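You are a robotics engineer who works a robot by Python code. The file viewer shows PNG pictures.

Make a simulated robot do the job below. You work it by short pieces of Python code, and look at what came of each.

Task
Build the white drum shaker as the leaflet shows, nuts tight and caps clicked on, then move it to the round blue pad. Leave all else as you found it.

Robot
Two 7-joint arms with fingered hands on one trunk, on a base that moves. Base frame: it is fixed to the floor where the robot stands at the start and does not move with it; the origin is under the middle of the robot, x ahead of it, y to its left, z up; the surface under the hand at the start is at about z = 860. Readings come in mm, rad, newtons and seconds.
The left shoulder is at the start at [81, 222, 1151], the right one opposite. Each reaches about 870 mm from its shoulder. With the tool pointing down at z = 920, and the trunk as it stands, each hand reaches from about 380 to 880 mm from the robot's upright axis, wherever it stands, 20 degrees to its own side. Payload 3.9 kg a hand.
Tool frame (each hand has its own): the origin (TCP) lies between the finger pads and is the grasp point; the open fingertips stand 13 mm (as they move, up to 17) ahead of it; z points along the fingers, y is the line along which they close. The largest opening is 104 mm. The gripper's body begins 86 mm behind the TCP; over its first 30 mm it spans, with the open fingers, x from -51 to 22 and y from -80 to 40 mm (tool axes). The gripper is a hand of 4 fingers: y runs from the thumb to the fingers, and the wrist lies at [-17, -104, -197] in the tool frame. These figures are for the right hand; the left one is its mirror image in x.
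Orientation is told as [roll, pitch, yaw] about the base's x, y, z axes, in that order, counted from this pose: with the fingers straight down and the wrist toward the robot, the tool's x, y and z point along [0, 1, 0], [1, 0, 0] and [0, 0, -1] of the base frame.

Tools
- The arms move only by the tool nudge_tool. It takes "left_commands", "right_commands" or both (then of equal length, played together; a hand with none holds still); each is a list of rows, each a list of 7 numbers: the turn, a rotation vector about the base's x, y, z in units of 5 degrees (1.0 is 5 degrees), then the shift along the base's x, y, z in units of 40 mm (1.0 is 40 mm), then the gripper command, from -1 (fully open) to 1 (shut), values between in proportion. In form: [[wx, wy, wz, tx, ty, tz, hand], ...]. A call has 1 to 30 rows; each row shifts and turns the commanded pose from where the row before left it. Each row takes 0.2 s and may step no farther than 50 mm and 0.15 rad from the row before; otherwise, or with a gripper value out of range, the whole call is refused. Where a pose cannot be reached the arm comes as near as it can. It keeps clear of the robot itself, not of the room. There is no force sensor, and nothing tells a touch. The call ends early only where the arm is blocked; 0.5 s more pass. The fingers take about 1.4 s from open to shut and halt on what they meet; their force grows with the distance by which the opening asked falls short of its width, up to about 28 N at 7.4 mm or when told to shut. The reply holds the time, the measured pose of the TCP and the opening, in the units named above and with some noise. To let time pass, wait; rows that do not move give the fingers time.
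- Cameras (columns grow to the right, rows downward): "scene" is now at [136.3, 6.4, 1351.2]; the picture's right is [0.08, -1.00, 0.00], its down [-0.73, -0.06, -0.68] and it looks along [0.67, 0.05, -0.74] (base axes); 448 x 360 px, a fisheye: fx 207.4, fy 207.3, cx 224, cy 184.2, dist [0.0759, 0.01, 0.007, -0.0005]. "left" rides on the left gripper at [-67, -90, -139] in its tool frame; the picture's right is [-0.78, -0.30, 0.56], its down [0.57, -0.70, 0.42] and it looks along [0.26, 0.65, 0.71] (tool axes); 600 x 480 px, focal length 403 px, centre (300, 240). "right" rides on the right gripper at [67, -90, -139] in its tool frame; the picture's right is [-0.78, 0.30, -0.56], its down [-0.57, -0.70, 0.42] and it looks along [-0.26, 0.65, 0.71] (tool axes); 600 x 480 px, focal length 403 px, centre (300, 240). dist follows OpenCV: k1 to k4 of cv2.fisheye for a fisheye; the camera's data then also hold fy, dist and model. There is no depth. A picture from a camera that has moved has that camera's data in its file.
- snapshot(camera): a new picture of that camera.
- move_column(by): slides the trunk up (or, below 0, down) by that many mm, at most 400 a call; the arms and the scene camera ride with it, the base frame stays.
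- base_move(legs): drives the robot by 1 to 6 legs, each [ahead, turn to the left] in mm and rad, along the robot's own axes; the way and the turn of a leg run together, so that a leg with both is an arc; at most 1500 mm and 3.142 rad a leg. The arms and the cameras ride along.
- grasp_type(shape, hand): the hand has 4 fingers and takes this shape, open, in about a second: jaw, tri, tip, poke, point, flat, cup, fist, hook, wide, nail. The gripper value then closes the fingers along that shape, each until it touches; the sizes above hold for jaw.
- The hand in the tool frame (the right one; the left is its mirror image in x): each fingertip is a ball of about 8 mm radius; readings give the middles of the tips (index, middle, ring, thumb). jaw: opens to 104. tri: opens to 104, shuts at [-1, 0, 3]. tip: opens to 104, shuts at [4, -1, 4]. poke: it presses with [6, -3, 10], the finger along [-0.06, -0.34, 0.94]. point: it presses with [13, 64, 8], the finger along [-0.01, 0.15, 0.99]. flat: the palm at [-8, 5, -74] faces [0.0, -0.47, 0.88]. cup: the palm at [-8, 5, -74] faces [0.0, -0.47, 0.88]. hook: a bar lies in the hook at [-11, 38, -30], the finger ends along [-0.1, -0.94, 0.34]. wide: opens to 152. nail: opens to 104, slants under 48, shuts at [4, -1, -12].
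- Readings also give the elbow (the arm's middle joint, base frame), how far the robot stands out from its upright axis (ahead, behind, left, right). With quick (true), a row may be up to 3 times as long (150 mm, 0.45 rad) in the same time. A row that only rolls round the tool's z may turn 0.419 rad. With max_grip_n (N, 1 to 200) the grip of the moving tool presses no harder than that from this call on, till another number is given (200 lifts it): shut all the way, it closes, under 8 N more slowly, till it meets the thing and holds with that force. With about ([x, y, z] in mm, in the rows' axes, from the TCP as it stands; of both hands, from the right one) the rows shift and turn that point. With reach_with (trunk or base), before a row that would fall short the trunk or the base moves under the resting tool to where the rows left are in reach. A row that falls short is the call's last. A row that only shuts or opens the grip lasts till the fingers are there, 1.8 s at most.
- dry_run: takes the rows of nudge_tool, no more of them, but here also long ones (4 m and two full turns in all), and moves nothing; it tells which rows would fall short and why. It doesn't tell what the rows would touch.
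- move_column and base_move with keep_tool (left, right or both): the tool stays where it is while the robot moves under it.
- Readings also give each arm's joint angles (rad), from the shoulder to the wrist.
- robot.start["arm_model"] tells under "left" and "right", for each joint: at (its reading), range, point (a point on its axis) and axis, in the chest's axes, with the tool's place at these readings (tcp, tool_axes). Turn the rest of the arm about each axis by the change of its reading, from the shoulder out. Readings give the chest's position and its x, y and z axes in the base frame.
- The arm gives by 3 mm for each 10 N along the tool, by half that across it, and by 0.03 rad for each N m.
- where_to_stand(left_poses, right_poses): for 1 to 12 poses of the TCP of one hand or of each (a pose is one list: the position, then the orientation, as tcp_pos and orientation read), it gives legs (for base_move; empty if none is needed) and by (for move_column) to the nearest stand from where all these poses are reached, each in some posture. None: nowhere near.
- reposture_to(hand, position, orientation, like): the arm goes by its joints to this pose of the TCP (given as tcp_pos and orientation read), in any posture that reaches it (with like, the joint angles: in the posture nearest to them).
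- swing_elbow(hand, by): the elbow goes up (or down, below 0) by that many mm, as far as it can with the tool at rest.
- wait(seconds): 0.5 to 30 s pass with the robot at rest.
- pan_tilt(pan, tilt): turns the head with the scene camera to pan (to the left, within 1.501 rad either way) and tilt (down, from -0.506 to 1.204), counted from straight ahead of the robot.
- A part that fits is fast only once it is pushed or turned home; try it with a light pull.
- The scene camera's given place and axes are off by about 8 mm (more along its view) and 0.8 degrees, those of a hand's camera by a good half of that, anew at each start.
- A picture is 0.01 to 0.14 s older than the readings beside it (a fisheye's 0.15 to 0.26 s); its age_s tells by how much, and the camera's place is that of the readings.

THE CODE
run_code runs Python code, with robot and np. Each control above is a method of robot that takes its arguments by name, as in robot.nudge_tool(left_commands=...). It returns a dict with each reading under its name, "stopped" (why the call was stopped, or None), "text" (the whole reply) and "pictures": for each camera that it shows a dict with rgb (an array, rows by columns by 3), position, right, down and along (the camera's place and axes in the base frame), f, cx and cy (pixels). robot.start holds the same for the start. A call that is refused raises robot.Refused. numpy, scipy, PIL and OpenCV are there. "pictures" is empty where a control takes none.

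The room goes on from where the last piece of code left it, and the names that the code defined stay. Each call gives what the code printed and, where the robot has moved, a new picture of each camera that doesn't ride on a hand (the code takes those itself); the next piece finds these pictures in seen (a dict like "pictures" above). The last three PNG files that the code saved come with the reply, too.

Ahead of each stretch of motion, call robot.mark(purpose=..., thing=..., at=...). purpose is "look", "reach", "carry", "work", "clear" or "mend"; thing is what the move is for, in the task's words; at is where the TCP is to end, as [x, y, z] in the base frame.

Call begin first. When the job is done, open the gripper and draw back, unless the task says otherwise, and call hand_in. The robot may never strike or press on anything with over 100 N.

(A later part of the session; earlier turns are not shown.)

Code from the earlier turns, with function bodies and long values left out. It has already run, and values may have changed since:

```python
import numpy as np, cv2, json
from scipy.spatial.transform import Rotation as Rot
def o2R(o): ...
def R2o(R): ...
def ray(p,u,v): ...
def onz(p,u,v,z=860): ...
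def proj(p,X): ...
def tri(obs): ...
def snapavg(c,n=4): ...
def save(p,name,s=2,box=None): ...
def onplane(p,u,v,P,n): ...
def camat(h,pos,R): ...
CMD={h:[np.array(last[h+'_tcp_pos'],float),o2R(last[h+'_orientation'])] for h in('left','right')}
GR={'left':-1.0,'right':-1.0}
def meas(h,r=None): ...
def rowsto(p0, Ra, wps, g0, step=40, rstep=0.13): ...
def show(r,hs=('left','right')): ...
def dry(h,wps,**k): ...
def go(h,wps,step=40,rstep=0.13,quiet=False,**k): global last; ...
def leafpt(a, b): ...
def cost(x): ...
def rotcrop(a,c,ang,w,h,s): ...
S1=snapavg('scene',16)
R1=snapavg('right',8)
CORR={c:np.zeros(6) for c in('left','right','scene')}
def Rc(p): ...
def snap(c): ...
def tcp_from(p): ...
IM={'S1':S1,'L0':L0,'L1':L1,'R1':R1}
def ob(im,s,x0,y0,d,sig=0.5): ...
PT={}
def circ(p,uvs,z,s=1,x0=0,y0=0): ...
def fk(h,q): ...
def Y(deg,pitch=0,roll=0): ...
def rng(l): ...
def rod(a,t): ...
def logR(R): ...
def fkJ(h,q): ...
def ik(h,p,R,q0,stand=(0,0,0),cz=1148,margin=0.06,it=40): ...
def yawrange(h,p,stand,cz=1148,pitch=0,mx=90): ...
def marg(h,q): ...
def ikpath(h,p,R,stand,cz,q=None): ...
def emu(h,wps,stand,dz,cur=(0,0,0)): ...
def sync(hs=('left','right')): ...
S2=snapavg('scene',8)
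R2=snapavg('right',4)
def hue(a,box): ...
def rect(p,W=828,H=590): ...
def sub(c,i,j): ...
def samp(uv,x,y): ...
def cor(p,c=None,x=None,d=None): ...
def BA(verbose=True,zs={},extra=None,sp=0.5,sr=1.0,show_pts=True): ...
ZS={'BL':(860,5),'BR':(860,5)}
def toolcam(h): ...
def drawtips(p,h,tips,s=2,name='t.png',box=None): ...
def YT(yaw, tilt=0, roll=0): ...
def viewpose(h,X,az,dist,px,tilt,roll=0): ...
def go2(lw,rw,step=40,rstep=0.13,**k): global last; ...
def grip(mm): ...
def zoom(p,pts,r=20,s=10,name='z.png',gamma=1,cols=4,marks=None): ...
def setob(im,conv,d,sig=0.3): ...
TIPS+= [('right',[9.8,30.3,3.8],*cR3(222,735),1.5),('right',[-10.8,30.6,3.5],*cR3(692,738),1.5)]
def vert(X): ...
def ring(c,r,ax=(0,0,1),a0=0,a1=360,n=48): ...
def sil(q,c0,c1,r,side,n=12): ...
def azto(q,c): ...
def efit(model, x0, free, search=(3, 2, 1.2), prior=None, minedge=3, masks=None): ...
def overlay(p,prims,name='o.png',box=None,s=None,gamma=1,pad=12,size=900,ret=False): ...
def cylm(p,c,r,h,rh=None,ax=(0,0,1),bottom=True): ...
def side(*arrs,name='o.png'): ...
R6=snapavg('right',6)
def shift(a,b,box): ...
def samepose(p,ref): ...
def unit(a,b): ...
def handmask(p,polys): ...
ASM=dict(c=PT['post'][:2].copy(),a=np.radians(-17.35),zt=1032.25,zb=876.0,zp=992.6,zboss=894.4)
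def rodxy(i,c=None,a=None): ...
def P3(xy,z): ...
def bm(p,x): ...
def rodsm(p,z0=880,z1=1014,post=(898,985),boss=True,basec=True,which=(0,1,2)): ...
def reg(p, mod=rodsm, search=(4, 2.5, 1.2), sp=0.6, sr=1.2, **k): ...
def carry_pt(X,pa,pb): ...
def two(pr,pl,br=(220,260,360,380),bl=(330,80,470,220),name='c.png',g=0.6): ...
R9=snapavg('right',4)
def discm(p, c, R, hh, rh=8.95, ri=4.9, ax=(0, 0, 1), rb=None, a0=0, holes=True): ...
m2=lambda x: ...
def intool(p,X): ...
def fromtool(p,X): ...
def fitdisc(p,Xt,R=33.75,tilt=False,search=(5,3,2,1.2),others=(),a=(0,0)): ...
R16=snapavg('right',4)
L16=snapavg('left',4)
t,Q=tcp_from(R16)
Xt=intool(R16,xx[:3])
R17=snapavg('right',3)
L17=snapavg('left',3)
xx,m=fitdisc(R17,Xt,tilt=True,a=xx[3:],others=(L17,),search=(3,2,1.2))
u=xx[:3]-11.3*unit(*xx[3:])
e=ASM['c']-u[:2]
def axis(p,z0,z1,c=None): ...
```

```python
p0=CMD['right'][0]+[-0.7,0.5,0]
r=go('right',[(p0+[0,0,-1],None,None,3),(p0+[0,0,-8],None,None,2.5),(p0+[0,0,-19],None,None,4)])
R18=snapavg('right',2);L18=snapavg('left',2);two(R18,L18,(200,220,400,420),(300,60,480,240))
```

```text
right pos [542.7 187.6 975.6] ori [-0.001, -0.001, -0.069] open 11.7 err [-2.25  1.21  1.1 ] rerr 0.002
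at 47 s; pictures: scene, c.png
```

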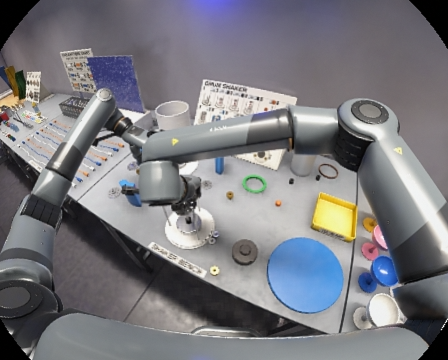

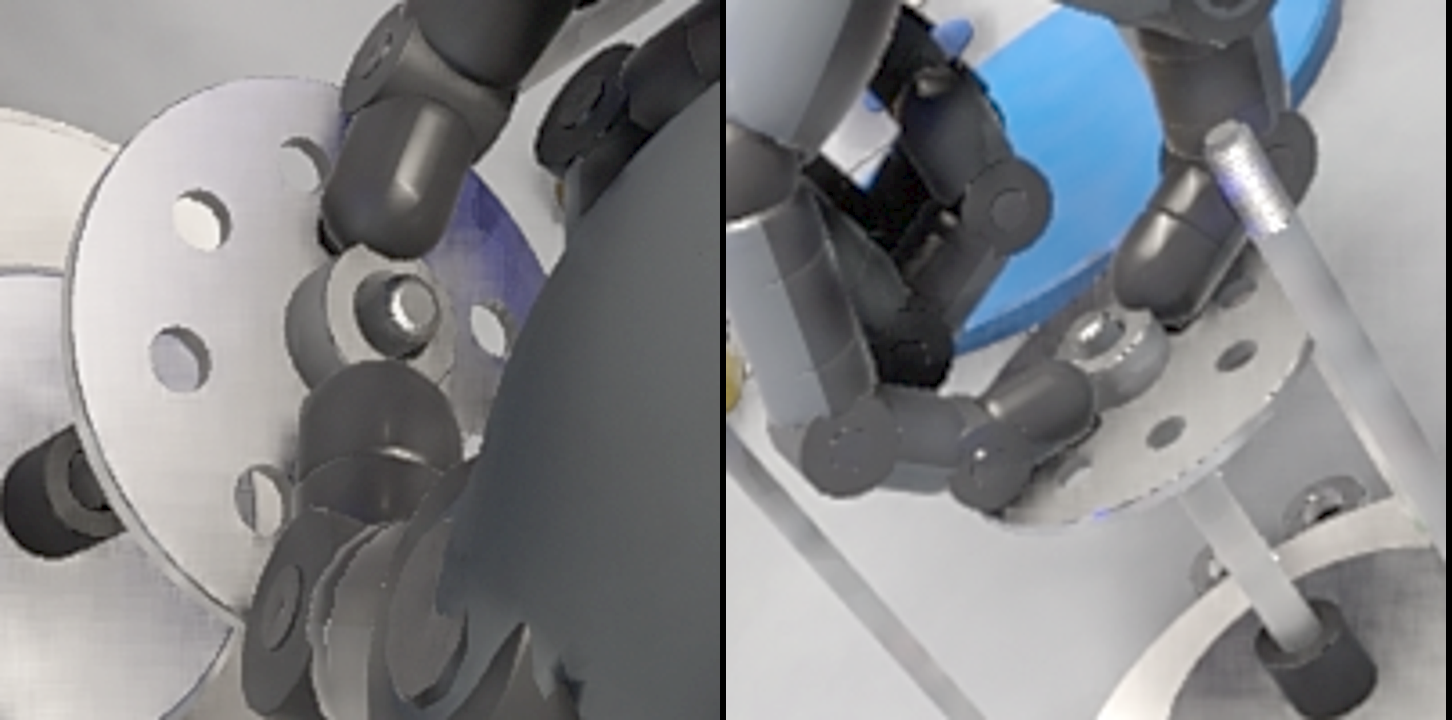

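```python
def tubem(p,x,top=True,bot=True):
    q=cor(p);b=P3(x[:2],862.3);t=P3(x[:2],x[3]);az=azto(q,b);o=[(p,*sil(q,b,t,x[2],s,20)) for s in(1,-1)]
    if bot:o.append((p,*ring(b,x[2],a0=az-80,a1=az+80,n=30)))
    if top:o+=[(p,*ring(t,x[2],a0=az+95,a1=az+265,n=30)),(p,*ring(t,x[4],n=50))]
    return o
m=lambda x:tubem(R1,x)+tubem(R2,x)+tubem(R9,x,top=False)
xt=efit(m,[882,-191,43,992,40.5],[0,1,2,3,4],search=(5,3,2,1.2));print(xt)
side(overlay(R1,m(xt),size=700,ret=True),overlay(R2,m(xt),size=700,ret=True))
for k in('sp1','sp2'):
    d=xt[:2]-PT[k][:2];print(k,np.linalg.norm(d)-xt[2],np.degrees(np.arctan2(d[1],d[0])))
p0=CMD['right'][0].copy()
robot.mark(purpose='clear',thing='large disc',at=[p0[0],p0[1],1050])
r=go('right',[(None,None,grip(25)),(p0+[0,0,20],None,None,10),([p0[0],p0[1],1048],None,None,28)],quiet=True)
sp=PT['sp2'].copy();Rg=Y(-28)
robot.mark(purpose='reach',thing='black spacer',at=[sp[0],sp[1],875])
r=go('right',[((572,110,1055),None),((790,-240,1030),Rg)],step=45)
r=robot.grasp_type(shape='tri',hand='right');last=r;GR['right']=-1
R19=snapavg('right',4);L19=snapavg('left',2);IM['R19']=R19
save(R19,'r.png',2);save(L19,'l.png',3,(280,20,600,360))
```

```text
fit n 252 inl 212 med 0.21
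[ 883.52 -192.06   44.07  986.78   39.88]
sp1 53.02125592066075 -28.750646089511886
sp2 38.45357377362079 57.39274325570214
right pos [ 788.8 -239.8 1030.5] ori [-0.004, 0.003, -0.482] open 25.7 err [-1.2  0.2  0.5] rerr 0.008
at 53 s; pictures: scene, o.png, r.png, l.png
```

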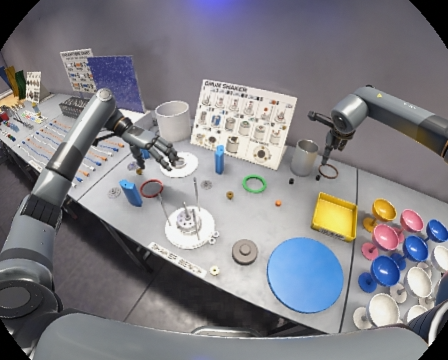

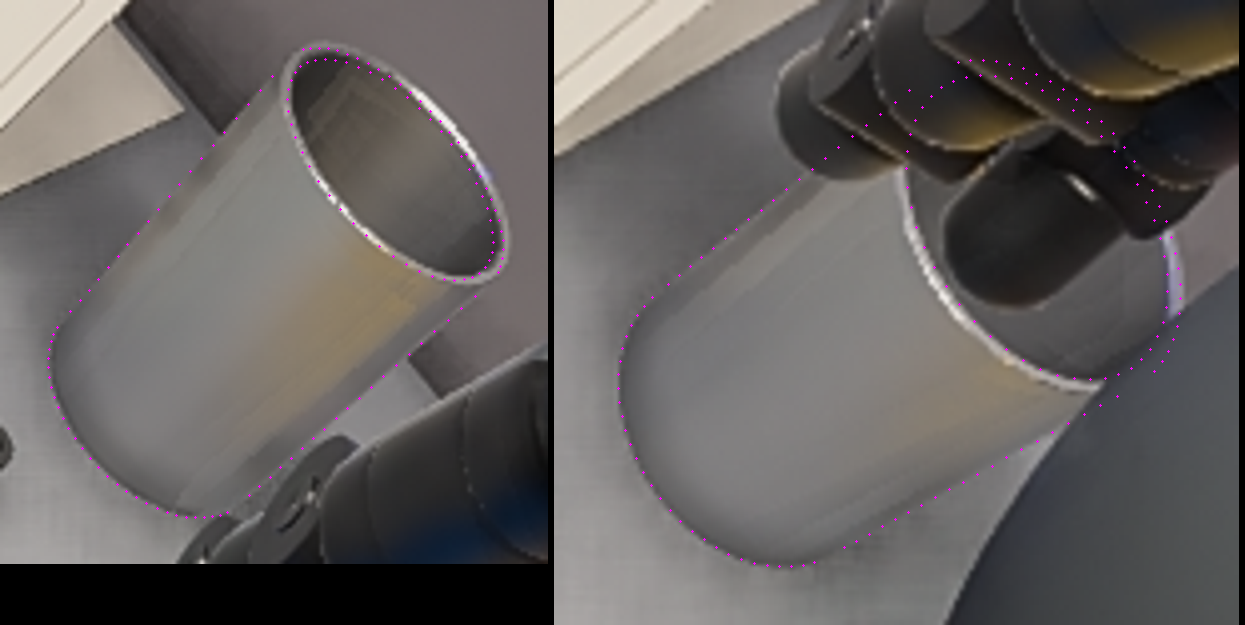

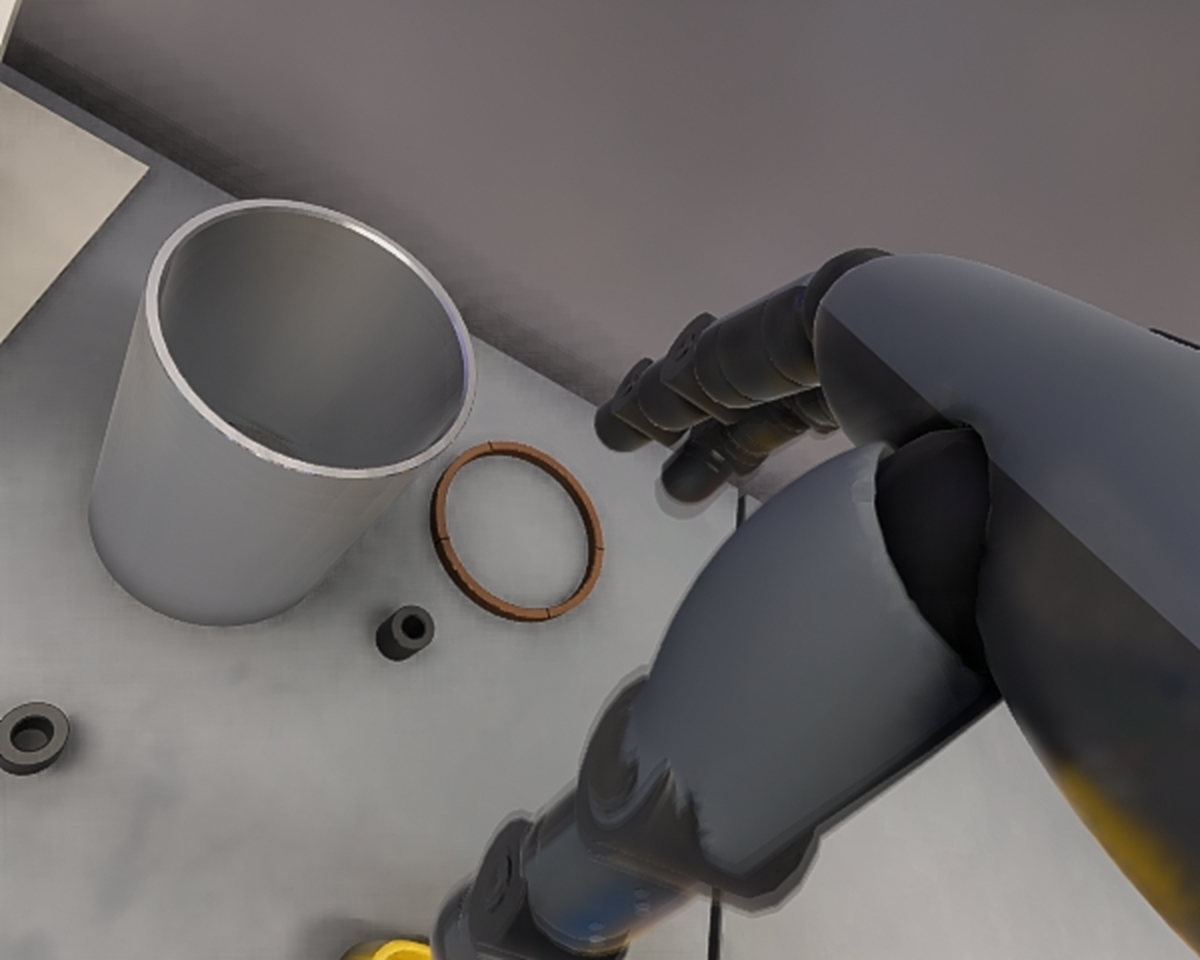

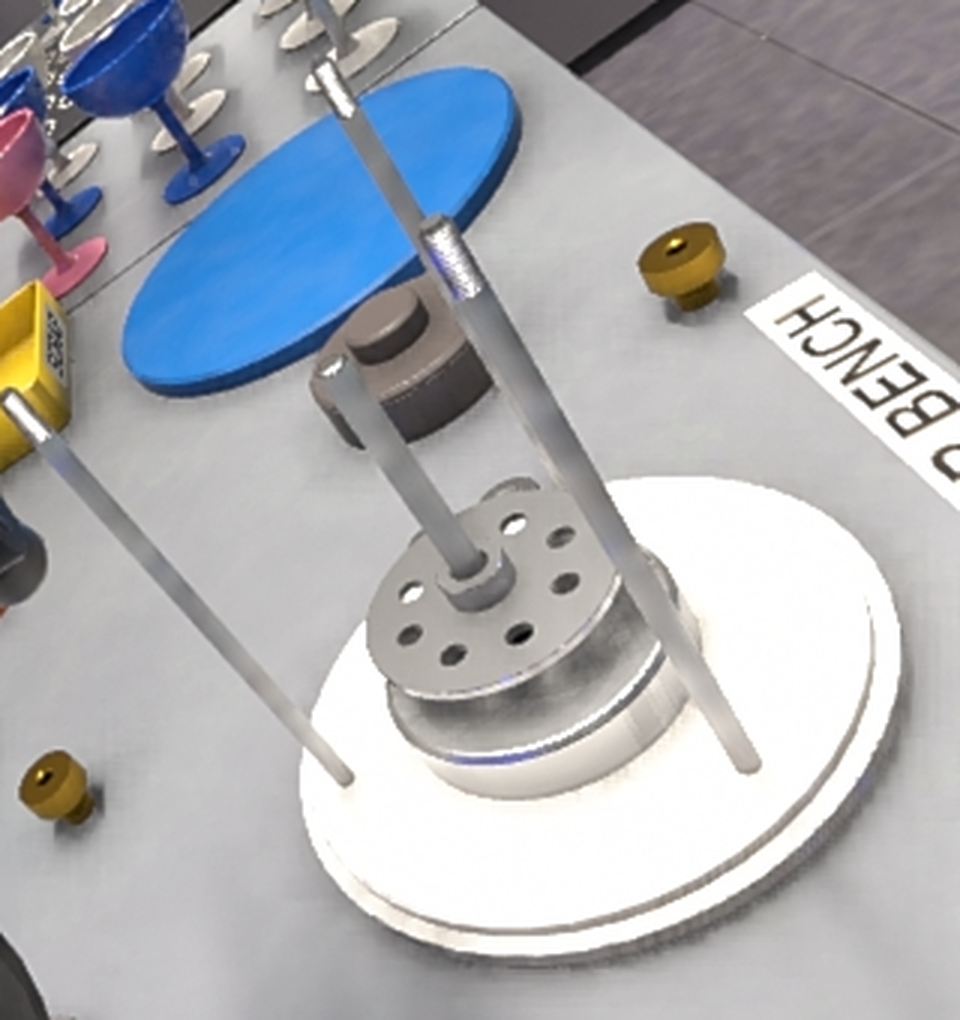

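```python
R19=snapavg('right',4);IM['R19']=R19
ob('R19',2,0,0,dict(sp2=(413,626),sp1=(32,733)),0.5)
BA(False,zs=ZS,extra=vert);print(PT['sp1'],PT['sp2'],PT['post'],CORR)
m=lambda x:tubem(R19,x)+tubem(R9,x,top=False)+tubem(R1,x)
xt=efit(m,[883,-192,44,992,40.5],[0,1,2,3,4],search=(4,3,2,1.2));print(xt)
c,D,_=circ(R19,[(500,441),(570,470),(604,548),(545,621),(470,585),(435,505)],867,2);print(c,D)
d=c-PT['sp2'][:2];print(np.linalg.norm(d)-D/2,np.degrees(np.arctan2(d[1],d[0])))
overlay(R19,m(xt),size=1000)
```

```text
[ 797.28 -145.35  880.31] [ 838.72 -261.34  880.19] [542.93 190.54 992.52] {'left': array([-0.31,  4.4 ,  6.44,  0.74,  7.79,  1.95]), 'right': array([ 1.6 ,  1.32,  3.4 , -0.58, -0.48, -0.8 ]), 'scene': array([ -2.76,  -0.34, -16.87,   4.76,   8.49,   7.52])}
  fit n 273 inl 216 med 0.23
[ 883.64 -192.26   44.24  986.92   41.71]
[ 897.08 -322.64] 91.1
39.08325942224698 -46.41129921595262
o.png (32, 87, 250, 323) 4
at 53 s; pictures: o.png
```

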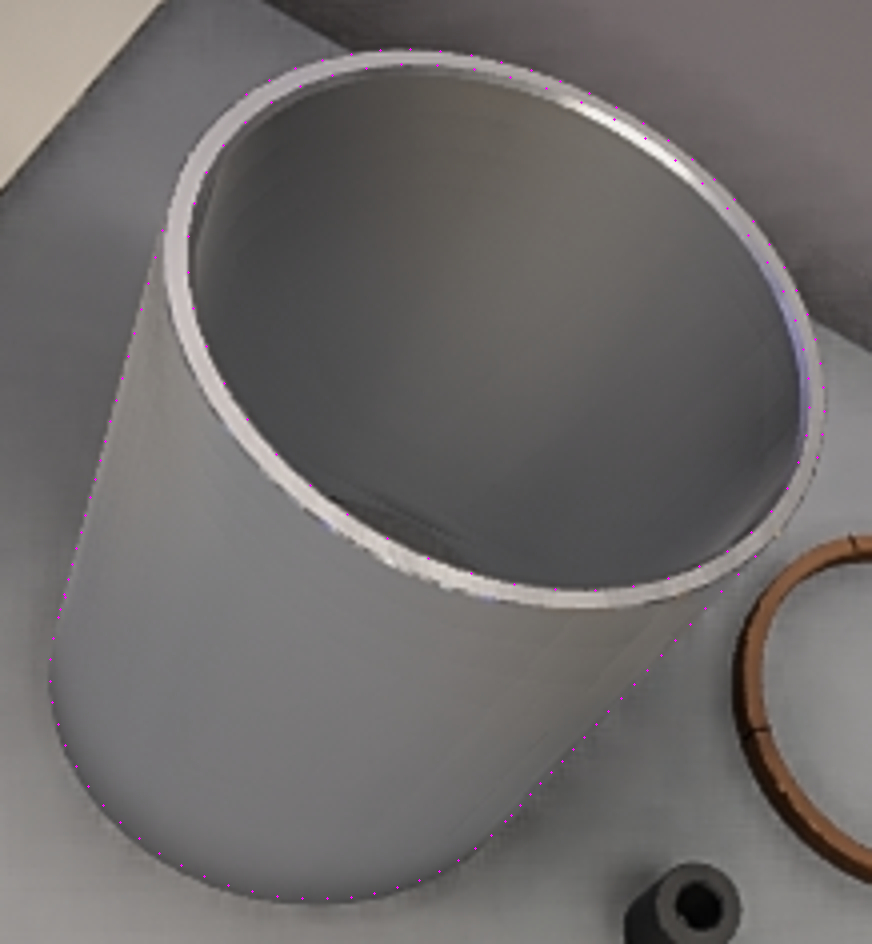

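```python
def rodsm(p,z0=880,z1=1014,post=(898,985),boss=True,basec=True,which=(0,1,2),tops=True):
    q=cor(p);c=ASM['c'];o=[];az=azto(q,P3(c,0))
    for i in which:
        for s in(1,-1):o.append((p,*sil(q,P3(rodxy(i),z0),P3(rodxy(i),z1),2.85,s,20)))
        if tops and p['cam']!='x':o.append((p,*ring(P3(rodxy(i),ASM['zt']),2.05,n=14)))
    if post:
        for s in(1,-1):o.append((p,*sil(q,P3(c,post[0]),P3(c,post[1]),3.85,s,20)))
    if boss:o.append((p,*ring(P3(c,893.2),37.27,a0=az-90,a1=az+90,n=24)))
    if basec:o.append((p,*ring(P3(c,868.5),79.73,a0=az-85,a1=az+85,n=40)))
    return o
def fitcyl(p,X,r,h,rh,free=(0,1),others=(),a=(0,0),search=(5,3,2,1.2)):
    m=lambda x:sum([cylm(q,x[:3],r,h,rh,unit(x[3],x[4])) for q in(p,*others)],[])
    x=efit(m,[*X,*a],list(free),search=search);print('cyl',x[:3],'tilt deg',np.degrees(x[3:]),'tool',intool(p,x[:3]));return x,m
def pick_spacer(sp,Rg,via):
    tgt=np.array([sp[0],sp[1],875.3])-Rg@np.array([-0.8,-0.5,0])
    r=go('right',via+[(tgt+[0,0,22],Rg,grip(30),20)])
    p=snapavg('right',3);x,m=fitcyl(p,P3(sp[:2],879.7),8.95,17,4.9)
    T=intool(p,x[:3]);e=Rg@np.array([T[0]+0.8,T[1]+0.5,0]);print('e',e)
    overlay(p,m(x),'a.png',pad=40,gamma=.6)
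    assert np.linalg.norm(e)<4
    r=go('right',[(CMD['right'][0]+[e[0],e[1],-11],None,grip(27)),(CMD['right'][0]+[e[0],e[1],-22],None),(None,None,1.0)],max_grip_n=8)
    print(r['right_fingertips']);return r
Rg=Y(-30);sp=PT['sp2']
r=pick_spacer(sp,Rg,[((828,-257,930),Rg,grip(30))])
robot.mark(purpose='carry',thing='black spacer',at=[543,190,985])
p0=CMD['right'][0].copy();Rp=Y(-24);tg=P3(ASM['c'],1050)-Rp@np.array([-0.7,-1.25,0])
r=go('right',[(p0+[0,0,25],None,None,13),(p0+[-60,30,140],None),((650,0,1062),Y(-26)),(tg+[17,-35,12],Rp),(tg,Rp,None,20)],step=45)
R20=snapavg('right',3);L20=snapavg('left',3);print(r['right_fingertips'])
reg(R20,post=(925,985));reg(L20,post=(925,985));R20['mask']=R6['mask']
x,m=fitcyl(R20,fromtool(R20,[-0.7,-1.25,-4.4]),8.95,17,4.9,(0,1,2,3,4),(L20,))
side(overlay(R20,m(x),gamma=.5,size=700,ret=True),overlay(L20,m(x),gamma=.5,size=700,ret=True))
```

```text
right pos [ 838.5 -261.   896.2] ori [-0.005, 0.0, -0.521] open 33.0 err [-1.06 -0.11 -1.1 ] rerr 0.006
  fit n 103 inl 83 med 0.18
cyl [ 838.95 -261.55  879.7 ] tilt deg [0. 0.] tool [-0.96  0.59 18.2 ]
e [ 0.86 -0.68  0.  ]
a.png (205, 270, 336, 397) 6
right pos [ 839.  -259.9  874.7] ori [-0.003, 0.0, -0.521] open 8.2 err [-1.42  1.68 -0.6 ] rerr 0.004
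[[8.0, 11.9, 4.0], [-11.5, 12.8, 4.5], [-30.0, -7.3, -54.8], [0.5, -13.3, 3.1]]
right pos [ 543.5  191.1 1050.5] ori [0.001, -0.004, -0.418] open 7.7 err [-1.    0.44  0.5 ] rerr 0.004
[[8.5, 12.1, 2.7], [-11.5, 12.8, 4.5], [-30.2, -4.6, -63.3], [-0.2, -13.2, 3.5]]
  reg right [ 0.03 -0.48 -0.49  0.24 -2.95 -0.21] n 195 inl 174
  reg left [-0.33 -0.1  -0.81  1.1  -1.65  0.24] n 193 inl 162
  fit n 128 inl 104 med 0.21
cyl [ 545.16  188.86 1054.29] tilt deg [-0.67 -3.31] tool [-1.51  0.89 -3.51]
at 61 s; pictures: scene, a.png, o.png
```

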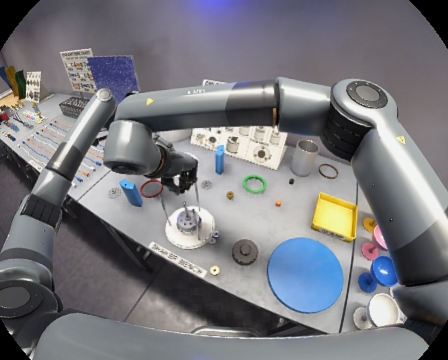

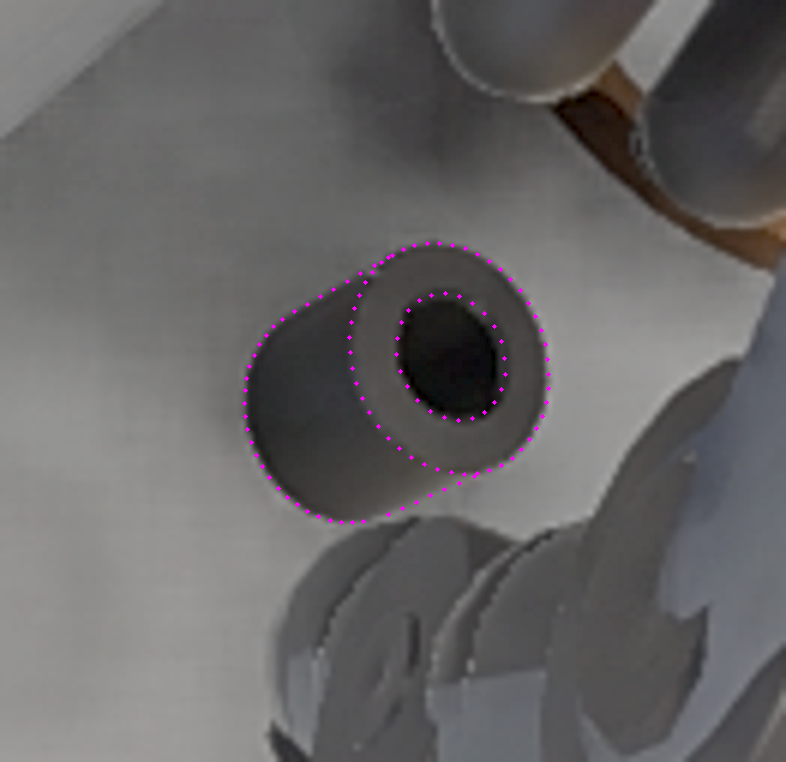

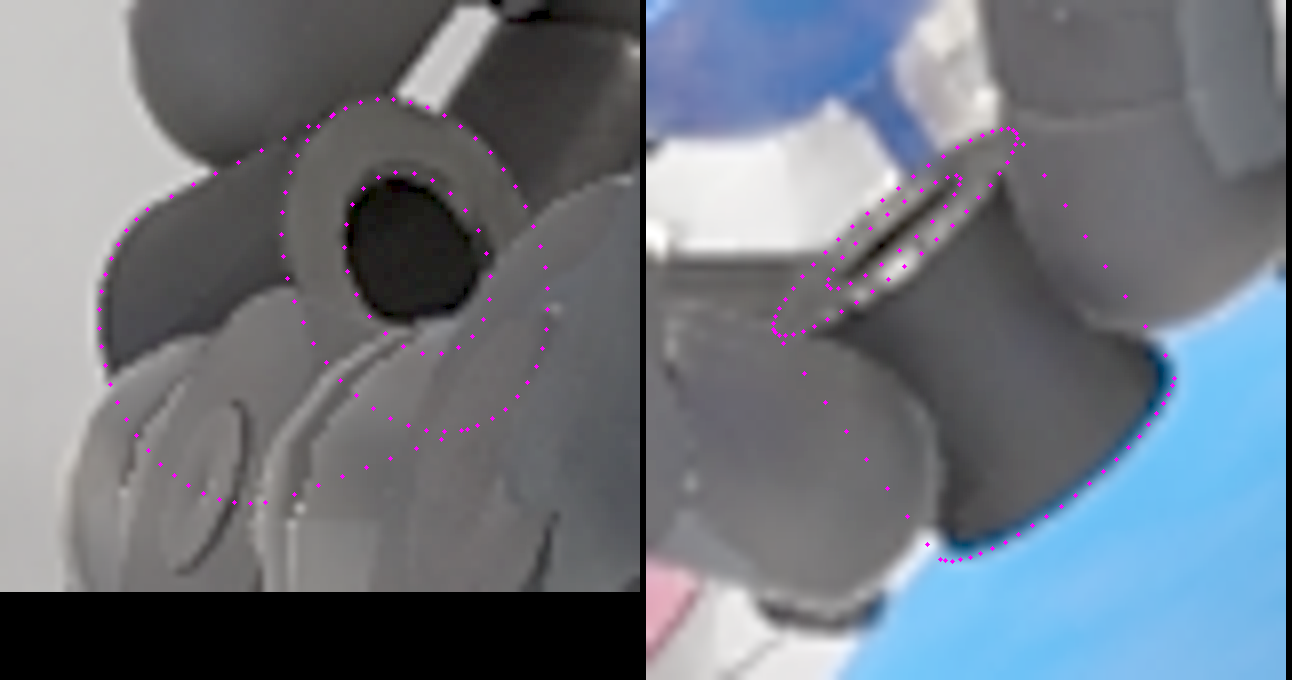

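```python
def aligned(h,X,axis,target,gain=1.0,dyaw=0):
    # new commanded pose that puts point X of the held part at target and its axis upright
    rv=np.cross(axis,[0,0,1.]);D=rod([0,0,1],dyaw)@Rot.from_rotvec(rv*gain).as_matrix()
    p,R=CMD[h];return np.array(target)+D@(p-np.array(X)),D@R
def thread_spacer(x,pR,post,depth=25):
    ax=unit(*x[3:]);b=x[:3]-17*ax;Xt=intool(pR,x[:3])
    p1,R1_=aligned('right',b,ax,P3(ASM['c'],995.8),0.8)
    r=go('right',[(p1,R1_,None,14)])
    a=snapavg('right',3);l=snapavg('left',3);reg(a,post=(post,975));reg(l,post=(post,985));a['mask']=R6['mask']
    y,m=fitcyl(a,fromtool(a,Xt),8.95,17,4.9,(0,1,2,3,4),(l,),a=x[3:]*0.2,search=(2.5,1.5,1.2))
    b=y[:3]-17*unit(*y[3:]);e=ASM['c']-b[:2];print('bottom',b,'e',e)
    side(overlay(a,m(y)+axis(a,975,1015),gamma=.5,size=700,ret=True),overlay(l,m(y)+axis(l,975,1015),gamma=.5,size=700,ret=True))
    if np.linalg.norm(e)>1.5: return False
    p0=CMD['right'][0]+[*e,0]
    r=go('right',[(p0+[0,0,-1],None,None,3),(p0+[0,0,-9],None,None,3),(p0+[0,0,-depth],None,None,6)])
    two(snapavg('right',2),snapavg('left',2));return True
thread_spacer(x,R20,925)
```

```text
right pos [ 540.7  192.3 1008.3] ori [-0.043, -0.011, -0.418] open 7.7 err [-1.65  0.36 -0.13] rerr 0.003
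  reg right [ 0.31 -0.31 -0.38  0.38 -4.    0.68] n 183 inl 149
  reg left [-0.48 -0.03 -0.35  0.88 -1.34 -0.02] n 182 inl 151
  fit n 131 inl 98 med 0.20
cyl [ 542.74  189.53 1012.45] tilt deg [ 0.18 -1.85] tool [-1.65  0.97 -3.33]
bottom [542.69 190.07 995.46] e [0.39 0.46]
right pos [541.5 191.3 983.6] ori [-0.043, -0.011, -0.418] open 7.7 err [-1.24 -1.09  0.17] rerr 0.003
at 63 s; pictures: scene, o.png, c.png
```

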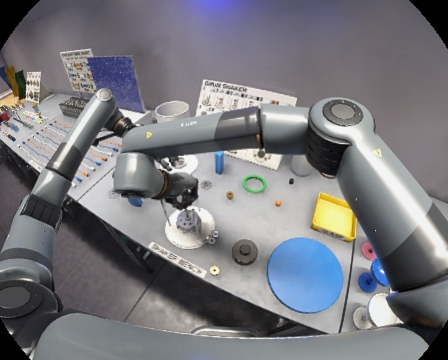

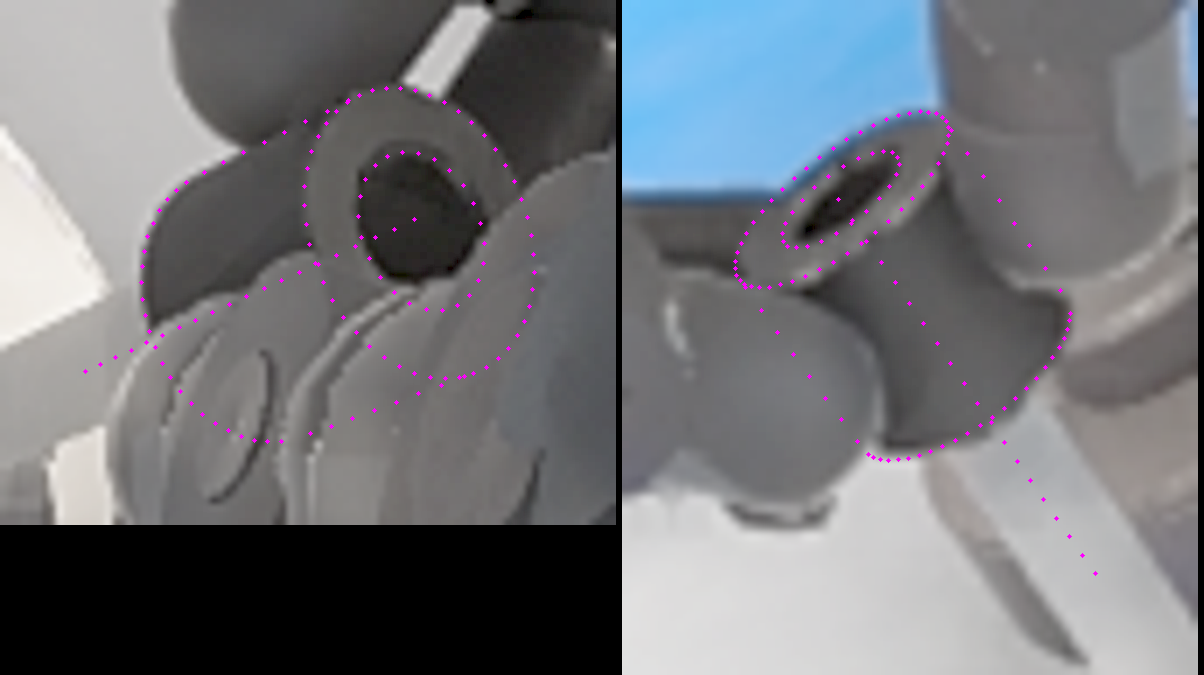

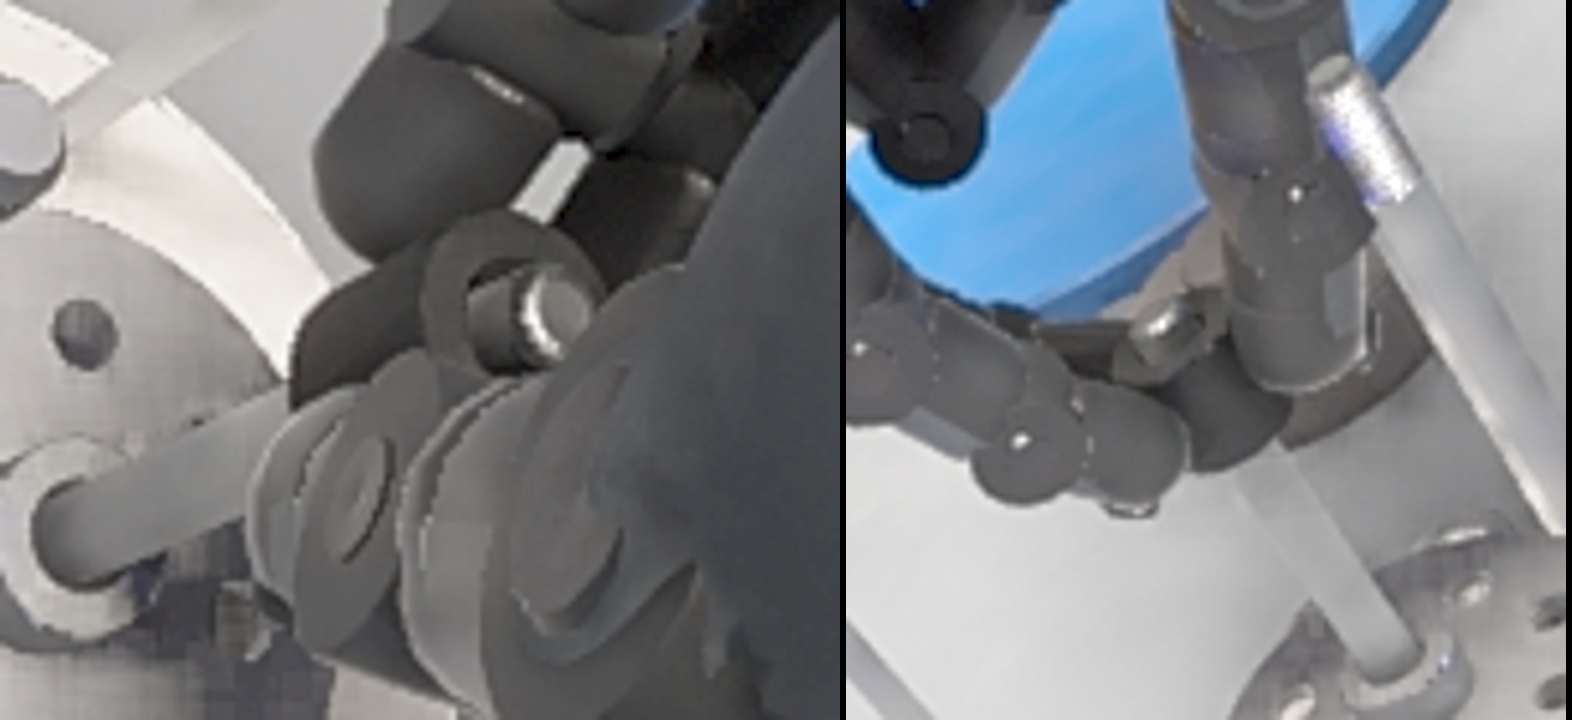

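```python
p0=CMD['right'][0].copy()
robot.mark(purpose='clear',thing='black spacer',at=[p0[0],p0[1],1058])
r=go('right',[(None,None,grip(28)),(p0+[0,0,20],None,None,10),([p0[0],p0[1],1058],None,None,30)],quiet=True)
La=snapavg('left',2);save(La,'a.png',3,(280,20,600,360))
r=robot.grasp_type(shape='nail',hand='left');last=r;GR['left']=-1;print(r['left_fingertips'])
S4=snapavg('scene',4);IM['S4']=S4
dM=onz(cor(S2),343/3,575/3,868);print(dM,onz(cor(S1),80+160/9,105+582/9,868),onz(cor(S2),401/3,494/3,868))
Rl=Y(-104)
lw=[((638,470,1020),Rl,grip(30)),((dM[0],dM[1]+3,925),Rl)];rw=[((580,110,1060),None),((770,-125,1010),Y(-80))]
t=go2(lw,rw,dry=True);print(t)
if t.startswith('every'):
    robot.mark(purpose='reach',thing='middle disc',at=[dM[0],dM[1],859])
    r=go2(lw,rw)
    L21=snapavg('left',4);R21=snapavg('right',4);IM.update(L21=L21,R21=R21);save(L21,'l.png',2);save(R21,'r.png',2);print(r['left_fingertips'])
```

```text
[[-12.6, 58.2, 2.6], [10.8, -3.0, -41.4], [30.1, -8.0, -49.0], [0.1, -60.1, 1.5]]
[632.93 529.61 868.  ] [627.4  530.91 868.  ] [793.1  520.87 868.  ]
left hand would fall short: row 8 (row 8: the arm is stretched; short by 34.0 mm and 0.0 rad; no clear posture reaches the last pose from here; it does with the base 100.0 mm ahead and 0.0 to the left; it does with the tool turned by [0.506, -0.122, 0.0] rad about the base axes; with reach_with the robot looks for a place from which the rows are in reach)
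left fingertips at the last pose, as now bent (base frame): [[606.0, 478.0, 920.0], [644.0, 532.0, 964.0], [663.0, 532.0, 972.0], [647.0, 590.0, 922.0]]
right fingertips at the last pose, as now bent (base frame): [[782.0, -144.0, 1007.0], [762.0, -149.0, 1007.0], [739.0, -123.0, 1065.0], [765.0, -102.0, 1008.0]]
at 67 s; pictures: scene, a.png
```

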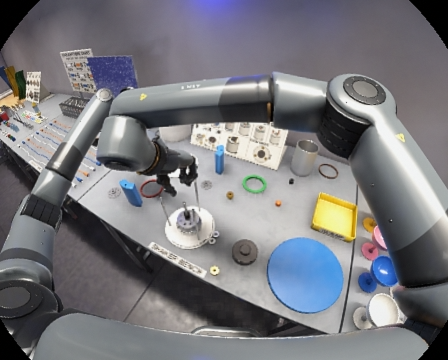

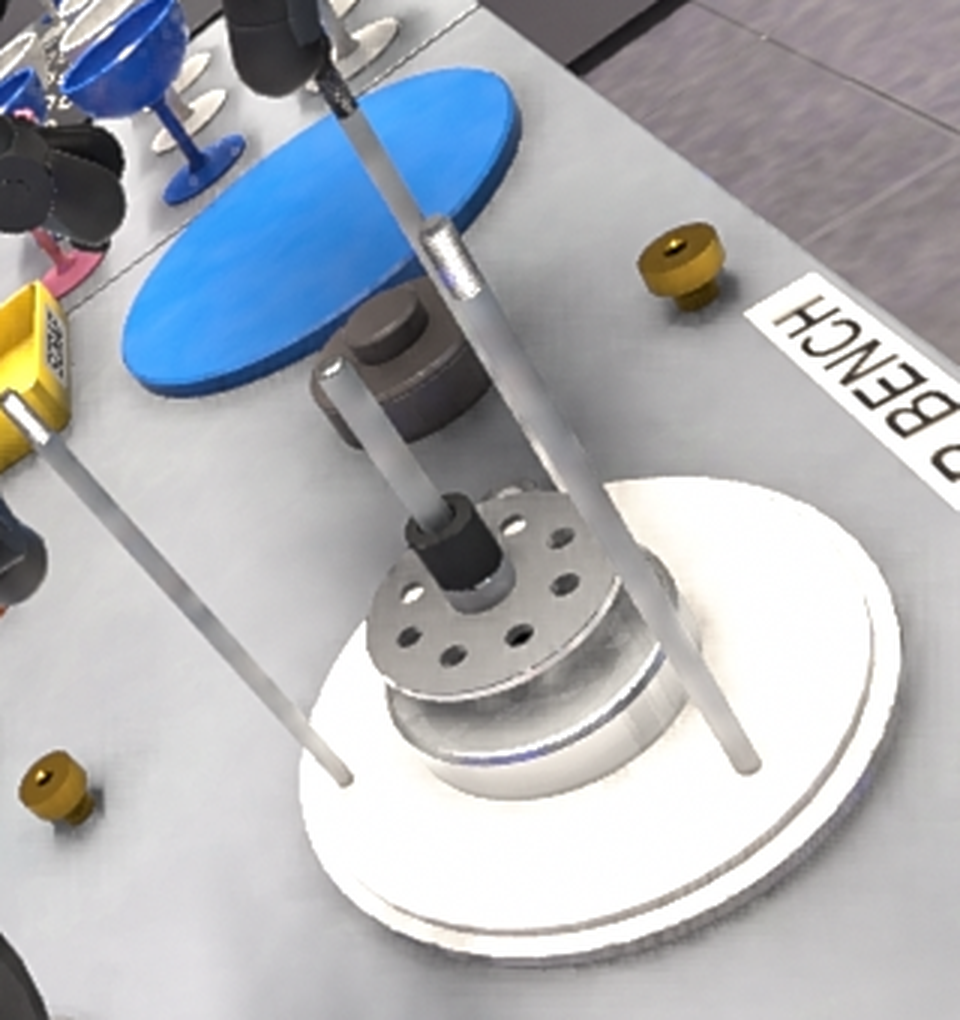

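```python
dM=np.array([631,530,872.]);Rl=Y(-36)
lw=[((638,470,1020),Y(-55),grip(30)),((dM[0]+2,dM[1]+4,915),Rl)];rw=[((580,110,1060),None),((770,-125,1010),Y(-80))]
t=go2(lw,rw,dry=True);print(t)
print(dry('left',lw+[((633,534,858),Rl),((633,534,1050),Rl),((560,300,1050),Y(-32))]))
print(emu('left',[((638,470,1020),Y(-55)),((560,300,1050),Y(-32))],(0,0,0),0))
q=np.array(last['left_joint angles']);STAND=(95,4,0.099)
for p,yaw in[((633,534,858),-36),((543,195,1050),-31),((543,195,972),-31),((543,195,972),-109)]:
    q,e=ikpath('left',p,Y(yaw),STAND,1226,q);print(p,yaw,e,q,marg('left',q))
if t.startswith('every'):
    robot.mark(purpose='reach',thing='middle disc',at=[dM[0],dM[1],859])
    r=go2(lw,rw)
    L21=snapavg('left',4);R21=snapavg('right',4);IM.update(L21=L21,R21=R21);save(L21,'l.png',2);save(R21,'r.png',2);print(r['left_fingertips'])
```

```text
every row is in reach
left fingertips at the last pose, as now bent (base frame): [[672.0, 489.0, 910.0], [637.0, 544.0, 954.0], [644.0, 562.0, 962.0], [584.0, 568.0, 912.0]]
right fingertips at the last pose, as now bent (base frame): [[782.0, -144.0, 1007.0], [762.0, -149.0, 1007.0], [739.0, -123.0, 1065.0], [765.0, -102.0, 1008.0]]
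left hand would fall short: row 9 (row 9: the arm would meet the other arm; short by 13.0 mm and 0.0 rad; another posture of the arm reaches the last pose; with reach_with the robot looks for a place from which the rows are in reach)
left fingertips at the last pose, as now bent (base frame): [[602.0, 258.0, 1045.0], [563.0, 310.0, 1089.0], [569.0, 329.0, 1097.0], [509.0, 331.0, 1047.0]]
left hand would fall short: row 5 (row 5: the arm would meet the other arm; short by 15.0 mm and 0.035 rad; another posture of the arm reaches the last pose; with reach_with the robot looks for a place from which the rows are in reach)
(633, 534, 858) -36 0.008618145586713732 [ 0.39  1.09 -0.32  1.26  1.63 -1.07 -0.89] 0.934269429342159
(543, 195, 1050) -31 0.20088334001927047 [ 0.3   0.62 -0.2   2.45  0.83 -1.73  0.26] 0.06000000000000005
(543, 195, 972) -31 0.10785828627119706 [ 0.12  0.62 -0.31  2.4   0.67 -1.52  0.16] 0.10894478309972389
(543, 195, 972) -109 0.00340799079941794 [ 0.49  0.7  -0.29  1.97  1.59 -1.83 -1.04] 0.17883964548136122
left pos [632.  533.9 912.1] ori [-0.006, 0.001, -0.628] open 29.8 err [-1.  -0.1 -2.9] rerr 0.006
right pos [ 767.9 -125.5 1011.6] ori [-0.006, 0.001, -1.397] open 26.2 err [-2.1 -0.5  1.6] rerr 0.006
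[[-9.4, 22.2, -11.2], [11.6, -3.5, -44.5], [29.9, -7.2, -54.8], [-0.6, -22.6, -12.8]]
at 70 s; pictures: scene, l.png, r.png
```

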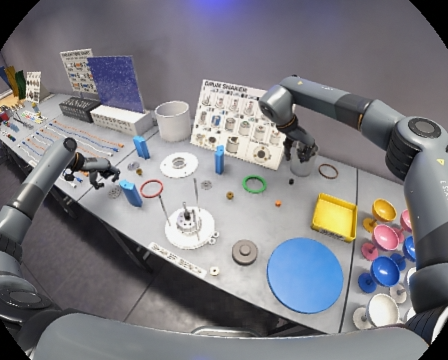

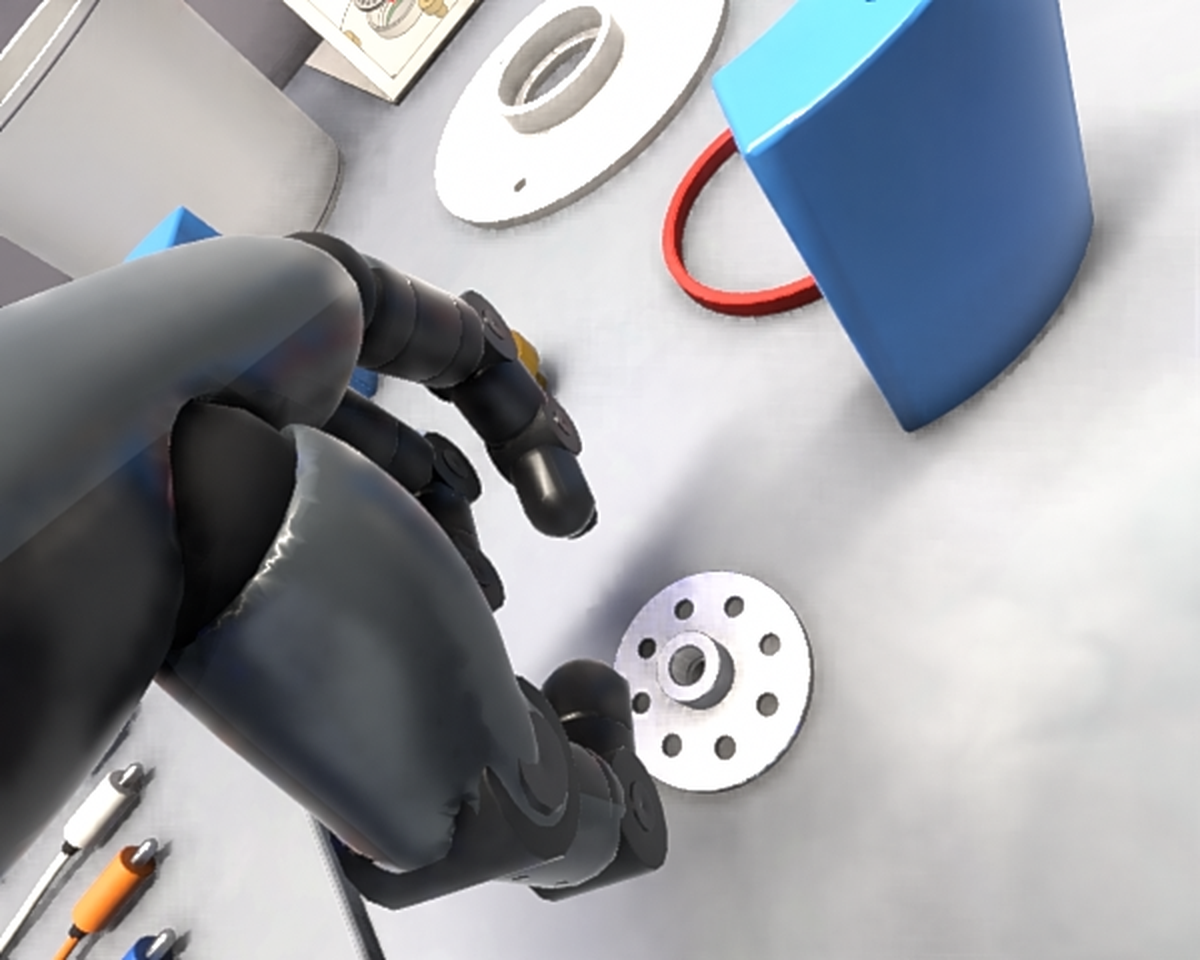

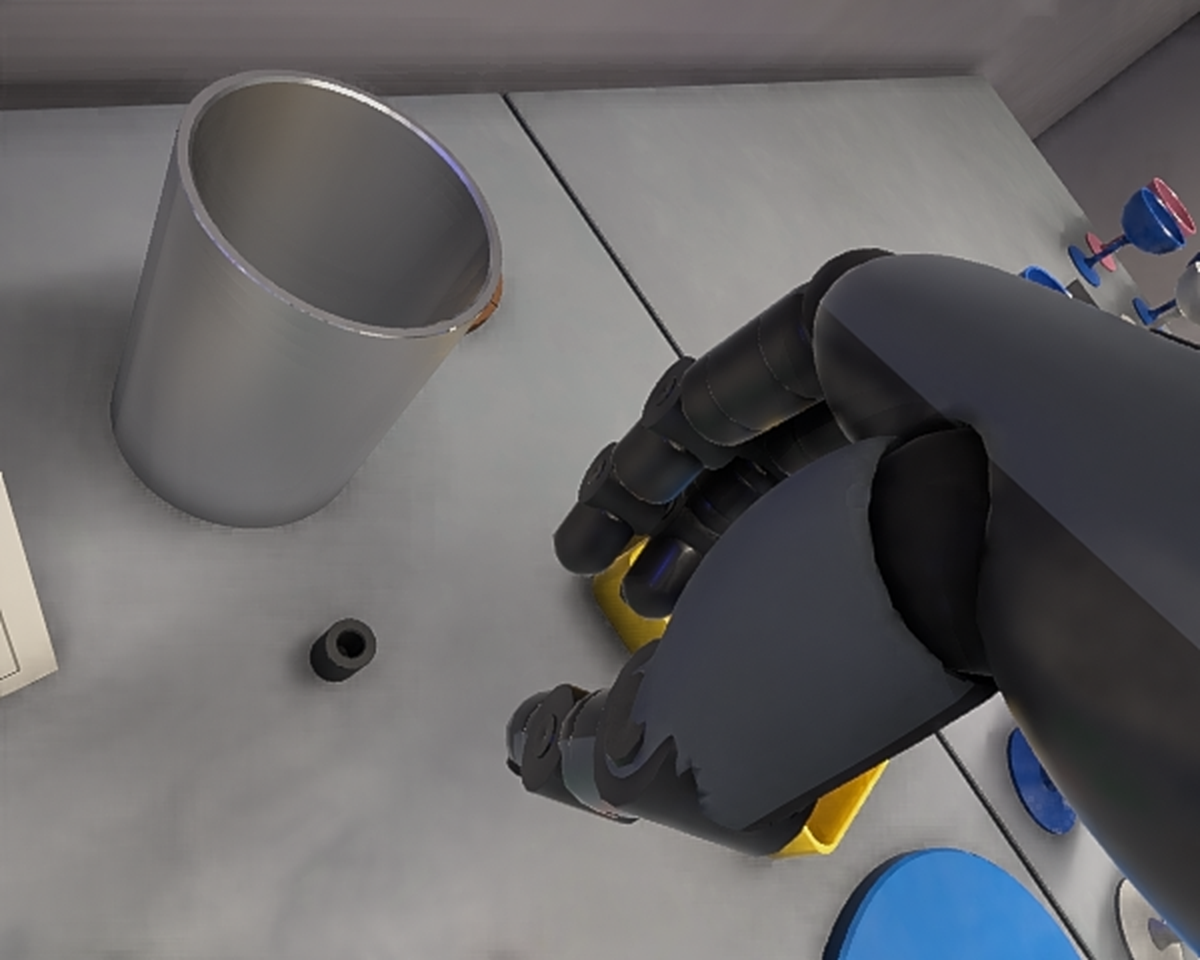

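```python
ob('L21',2,0,0,dict(BL=(397,104)),0.7);ob('L21',2,0,0,dict(lh3=(520,185)),0.5);ob('L0',2,0,0,dict(lh3=(608,451)),0.5)
IM['R16']=R16;ob('R16',2,0,0,dict(lh3=(235,101),lh2=(384,261),b3=(719,261),dS=(515,423),B=(267,567),Bb=(144,735)),0.4)
ob('R21',2,0,0,dict(sp1=(351,643),BR=(58,669)),0.5)
TIPS+=[('left',[-9.1,21.3,-11.4],562/2,505/2,1.8),('left',[-0.8,-22.8,-12.8],586/2,702/2,2.0),('right',[9,20.7,-11.4],146+668/4,230+113/4,1.8),('right',[1,-22.8,-12.8],146+607/4,230+512/4,2.0)]
BA(zs=ZS,extra=vert,show_pts=['post','A','B','C','sp1','dS','lh1','lh2','lh3','b3','org','nut2'])
m=lambda x:discm(L21,x[:3],x[3],8.5,x[4],4.97)
xm=efit(m,[*onz(cor(L21),688/2,665/2,873.2),28,8.56],[0,1,3,4],search=(5,3,2,1.2));print(xm,intool(L21,xm[:3]),tcp_from(L21)[0])
overlay(L21,m(xm))
```

```text
rms 0.6218419902677539 prior 70.78033983231158
left [-0.01  4.37  6.2  -0.11  7.    1.45] sd [0.37 0.39 0.61 1.31 1.13 0.91]
right [ 1.91  1.33  3.78 -0.39 -2.47 -0.26] sd [0.35 0.32 0.56 0.99 1.13 0.93]
scene [ -1.98  -0.05 -16.51   5.     7.46   7.46] sd [2.15 1.88 1.69 2.7  2.91 1.87]
  L2 [ 0.14  0.32 -0.72 -0.58  0.84  0.01]
  R2 [ 0.59  0.09 -0.65  0.24  0.67 -0.52]
  S2 [-0.19 -0.06 -0.16  0.22 -0.22  0.09]
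  L3 [-0.58 -0.41 -0.05  0.65 -0.49 -0.04]
  R3 [ 0.15  0.44 -0.17 -0.48  0.14 -0.11]
  R4 [-0.5  -0.43  0.07  0.32 -0.36  0.1 ]
  R6 [-0.17  0.64 -0.14  0.77  0.1  -0.53]
  R9 [-0.38  0.02 -0.45  0.21 -0.24  0.06]
  R19 [-0.15 -0.64  0.04  0.49 -0.04  0.61]
  L21 [-0.2   0.24  0.05 -0.5  -0.42 -0.34]
  R16 [-0.69 -0.4   0.4  -0.48 -1.69  0.66]
  R21 [ 0.18 -0.18  0.21  0.13  0.34  0.25]
A [ 602.18  171.59 1032.22] sd [0.38 0.37 0.56] []
B [ 529.25  250.57 1032.23] sd [0.36 0.33 0.56] [('S2', [-1.4, -2.2])]
C [ 497.29  148.15 1032.25] sd [0.38 0.46 0.56] []
b3 [828.82 136.32 962.31] sd [0.62 0.43 0.72] []
dS [733.44 177.81 873.48] sd [1.66 0.66 2.16] []
lh1 [888.62 298.13 867.11] sd [8.6  1.56 7.4 ] []
lh2 [780.   276.05 870.22] sd [2.99 0.43 3.24] []
lh3 [815.55 378.31 868.45] sd [1.04 0.51 1.05] []
nut2 [685.03  81.29 883.63] sd [0.48 0.44 0.74] []
org [682.03 -90.98 876.88] sd [0.73 0.45 1.58] [('R1', [1.4, 0.0])]
post [542.78 190.17 992.53] sd [0.36 0.36 0.63] []
sp1 [ 797.9  -145.26  879.49] sd [0.45 0.41 0.74] []
  fit n 185 inl 154 med 0.19
[632.46 531.71 873.2   27.79   8.51] [-2.55  0.77 41.21] [633.39 534.02 914.41]
o.png (293, 273, 416, 407) 6
at 70 s; pictures: o.png
```

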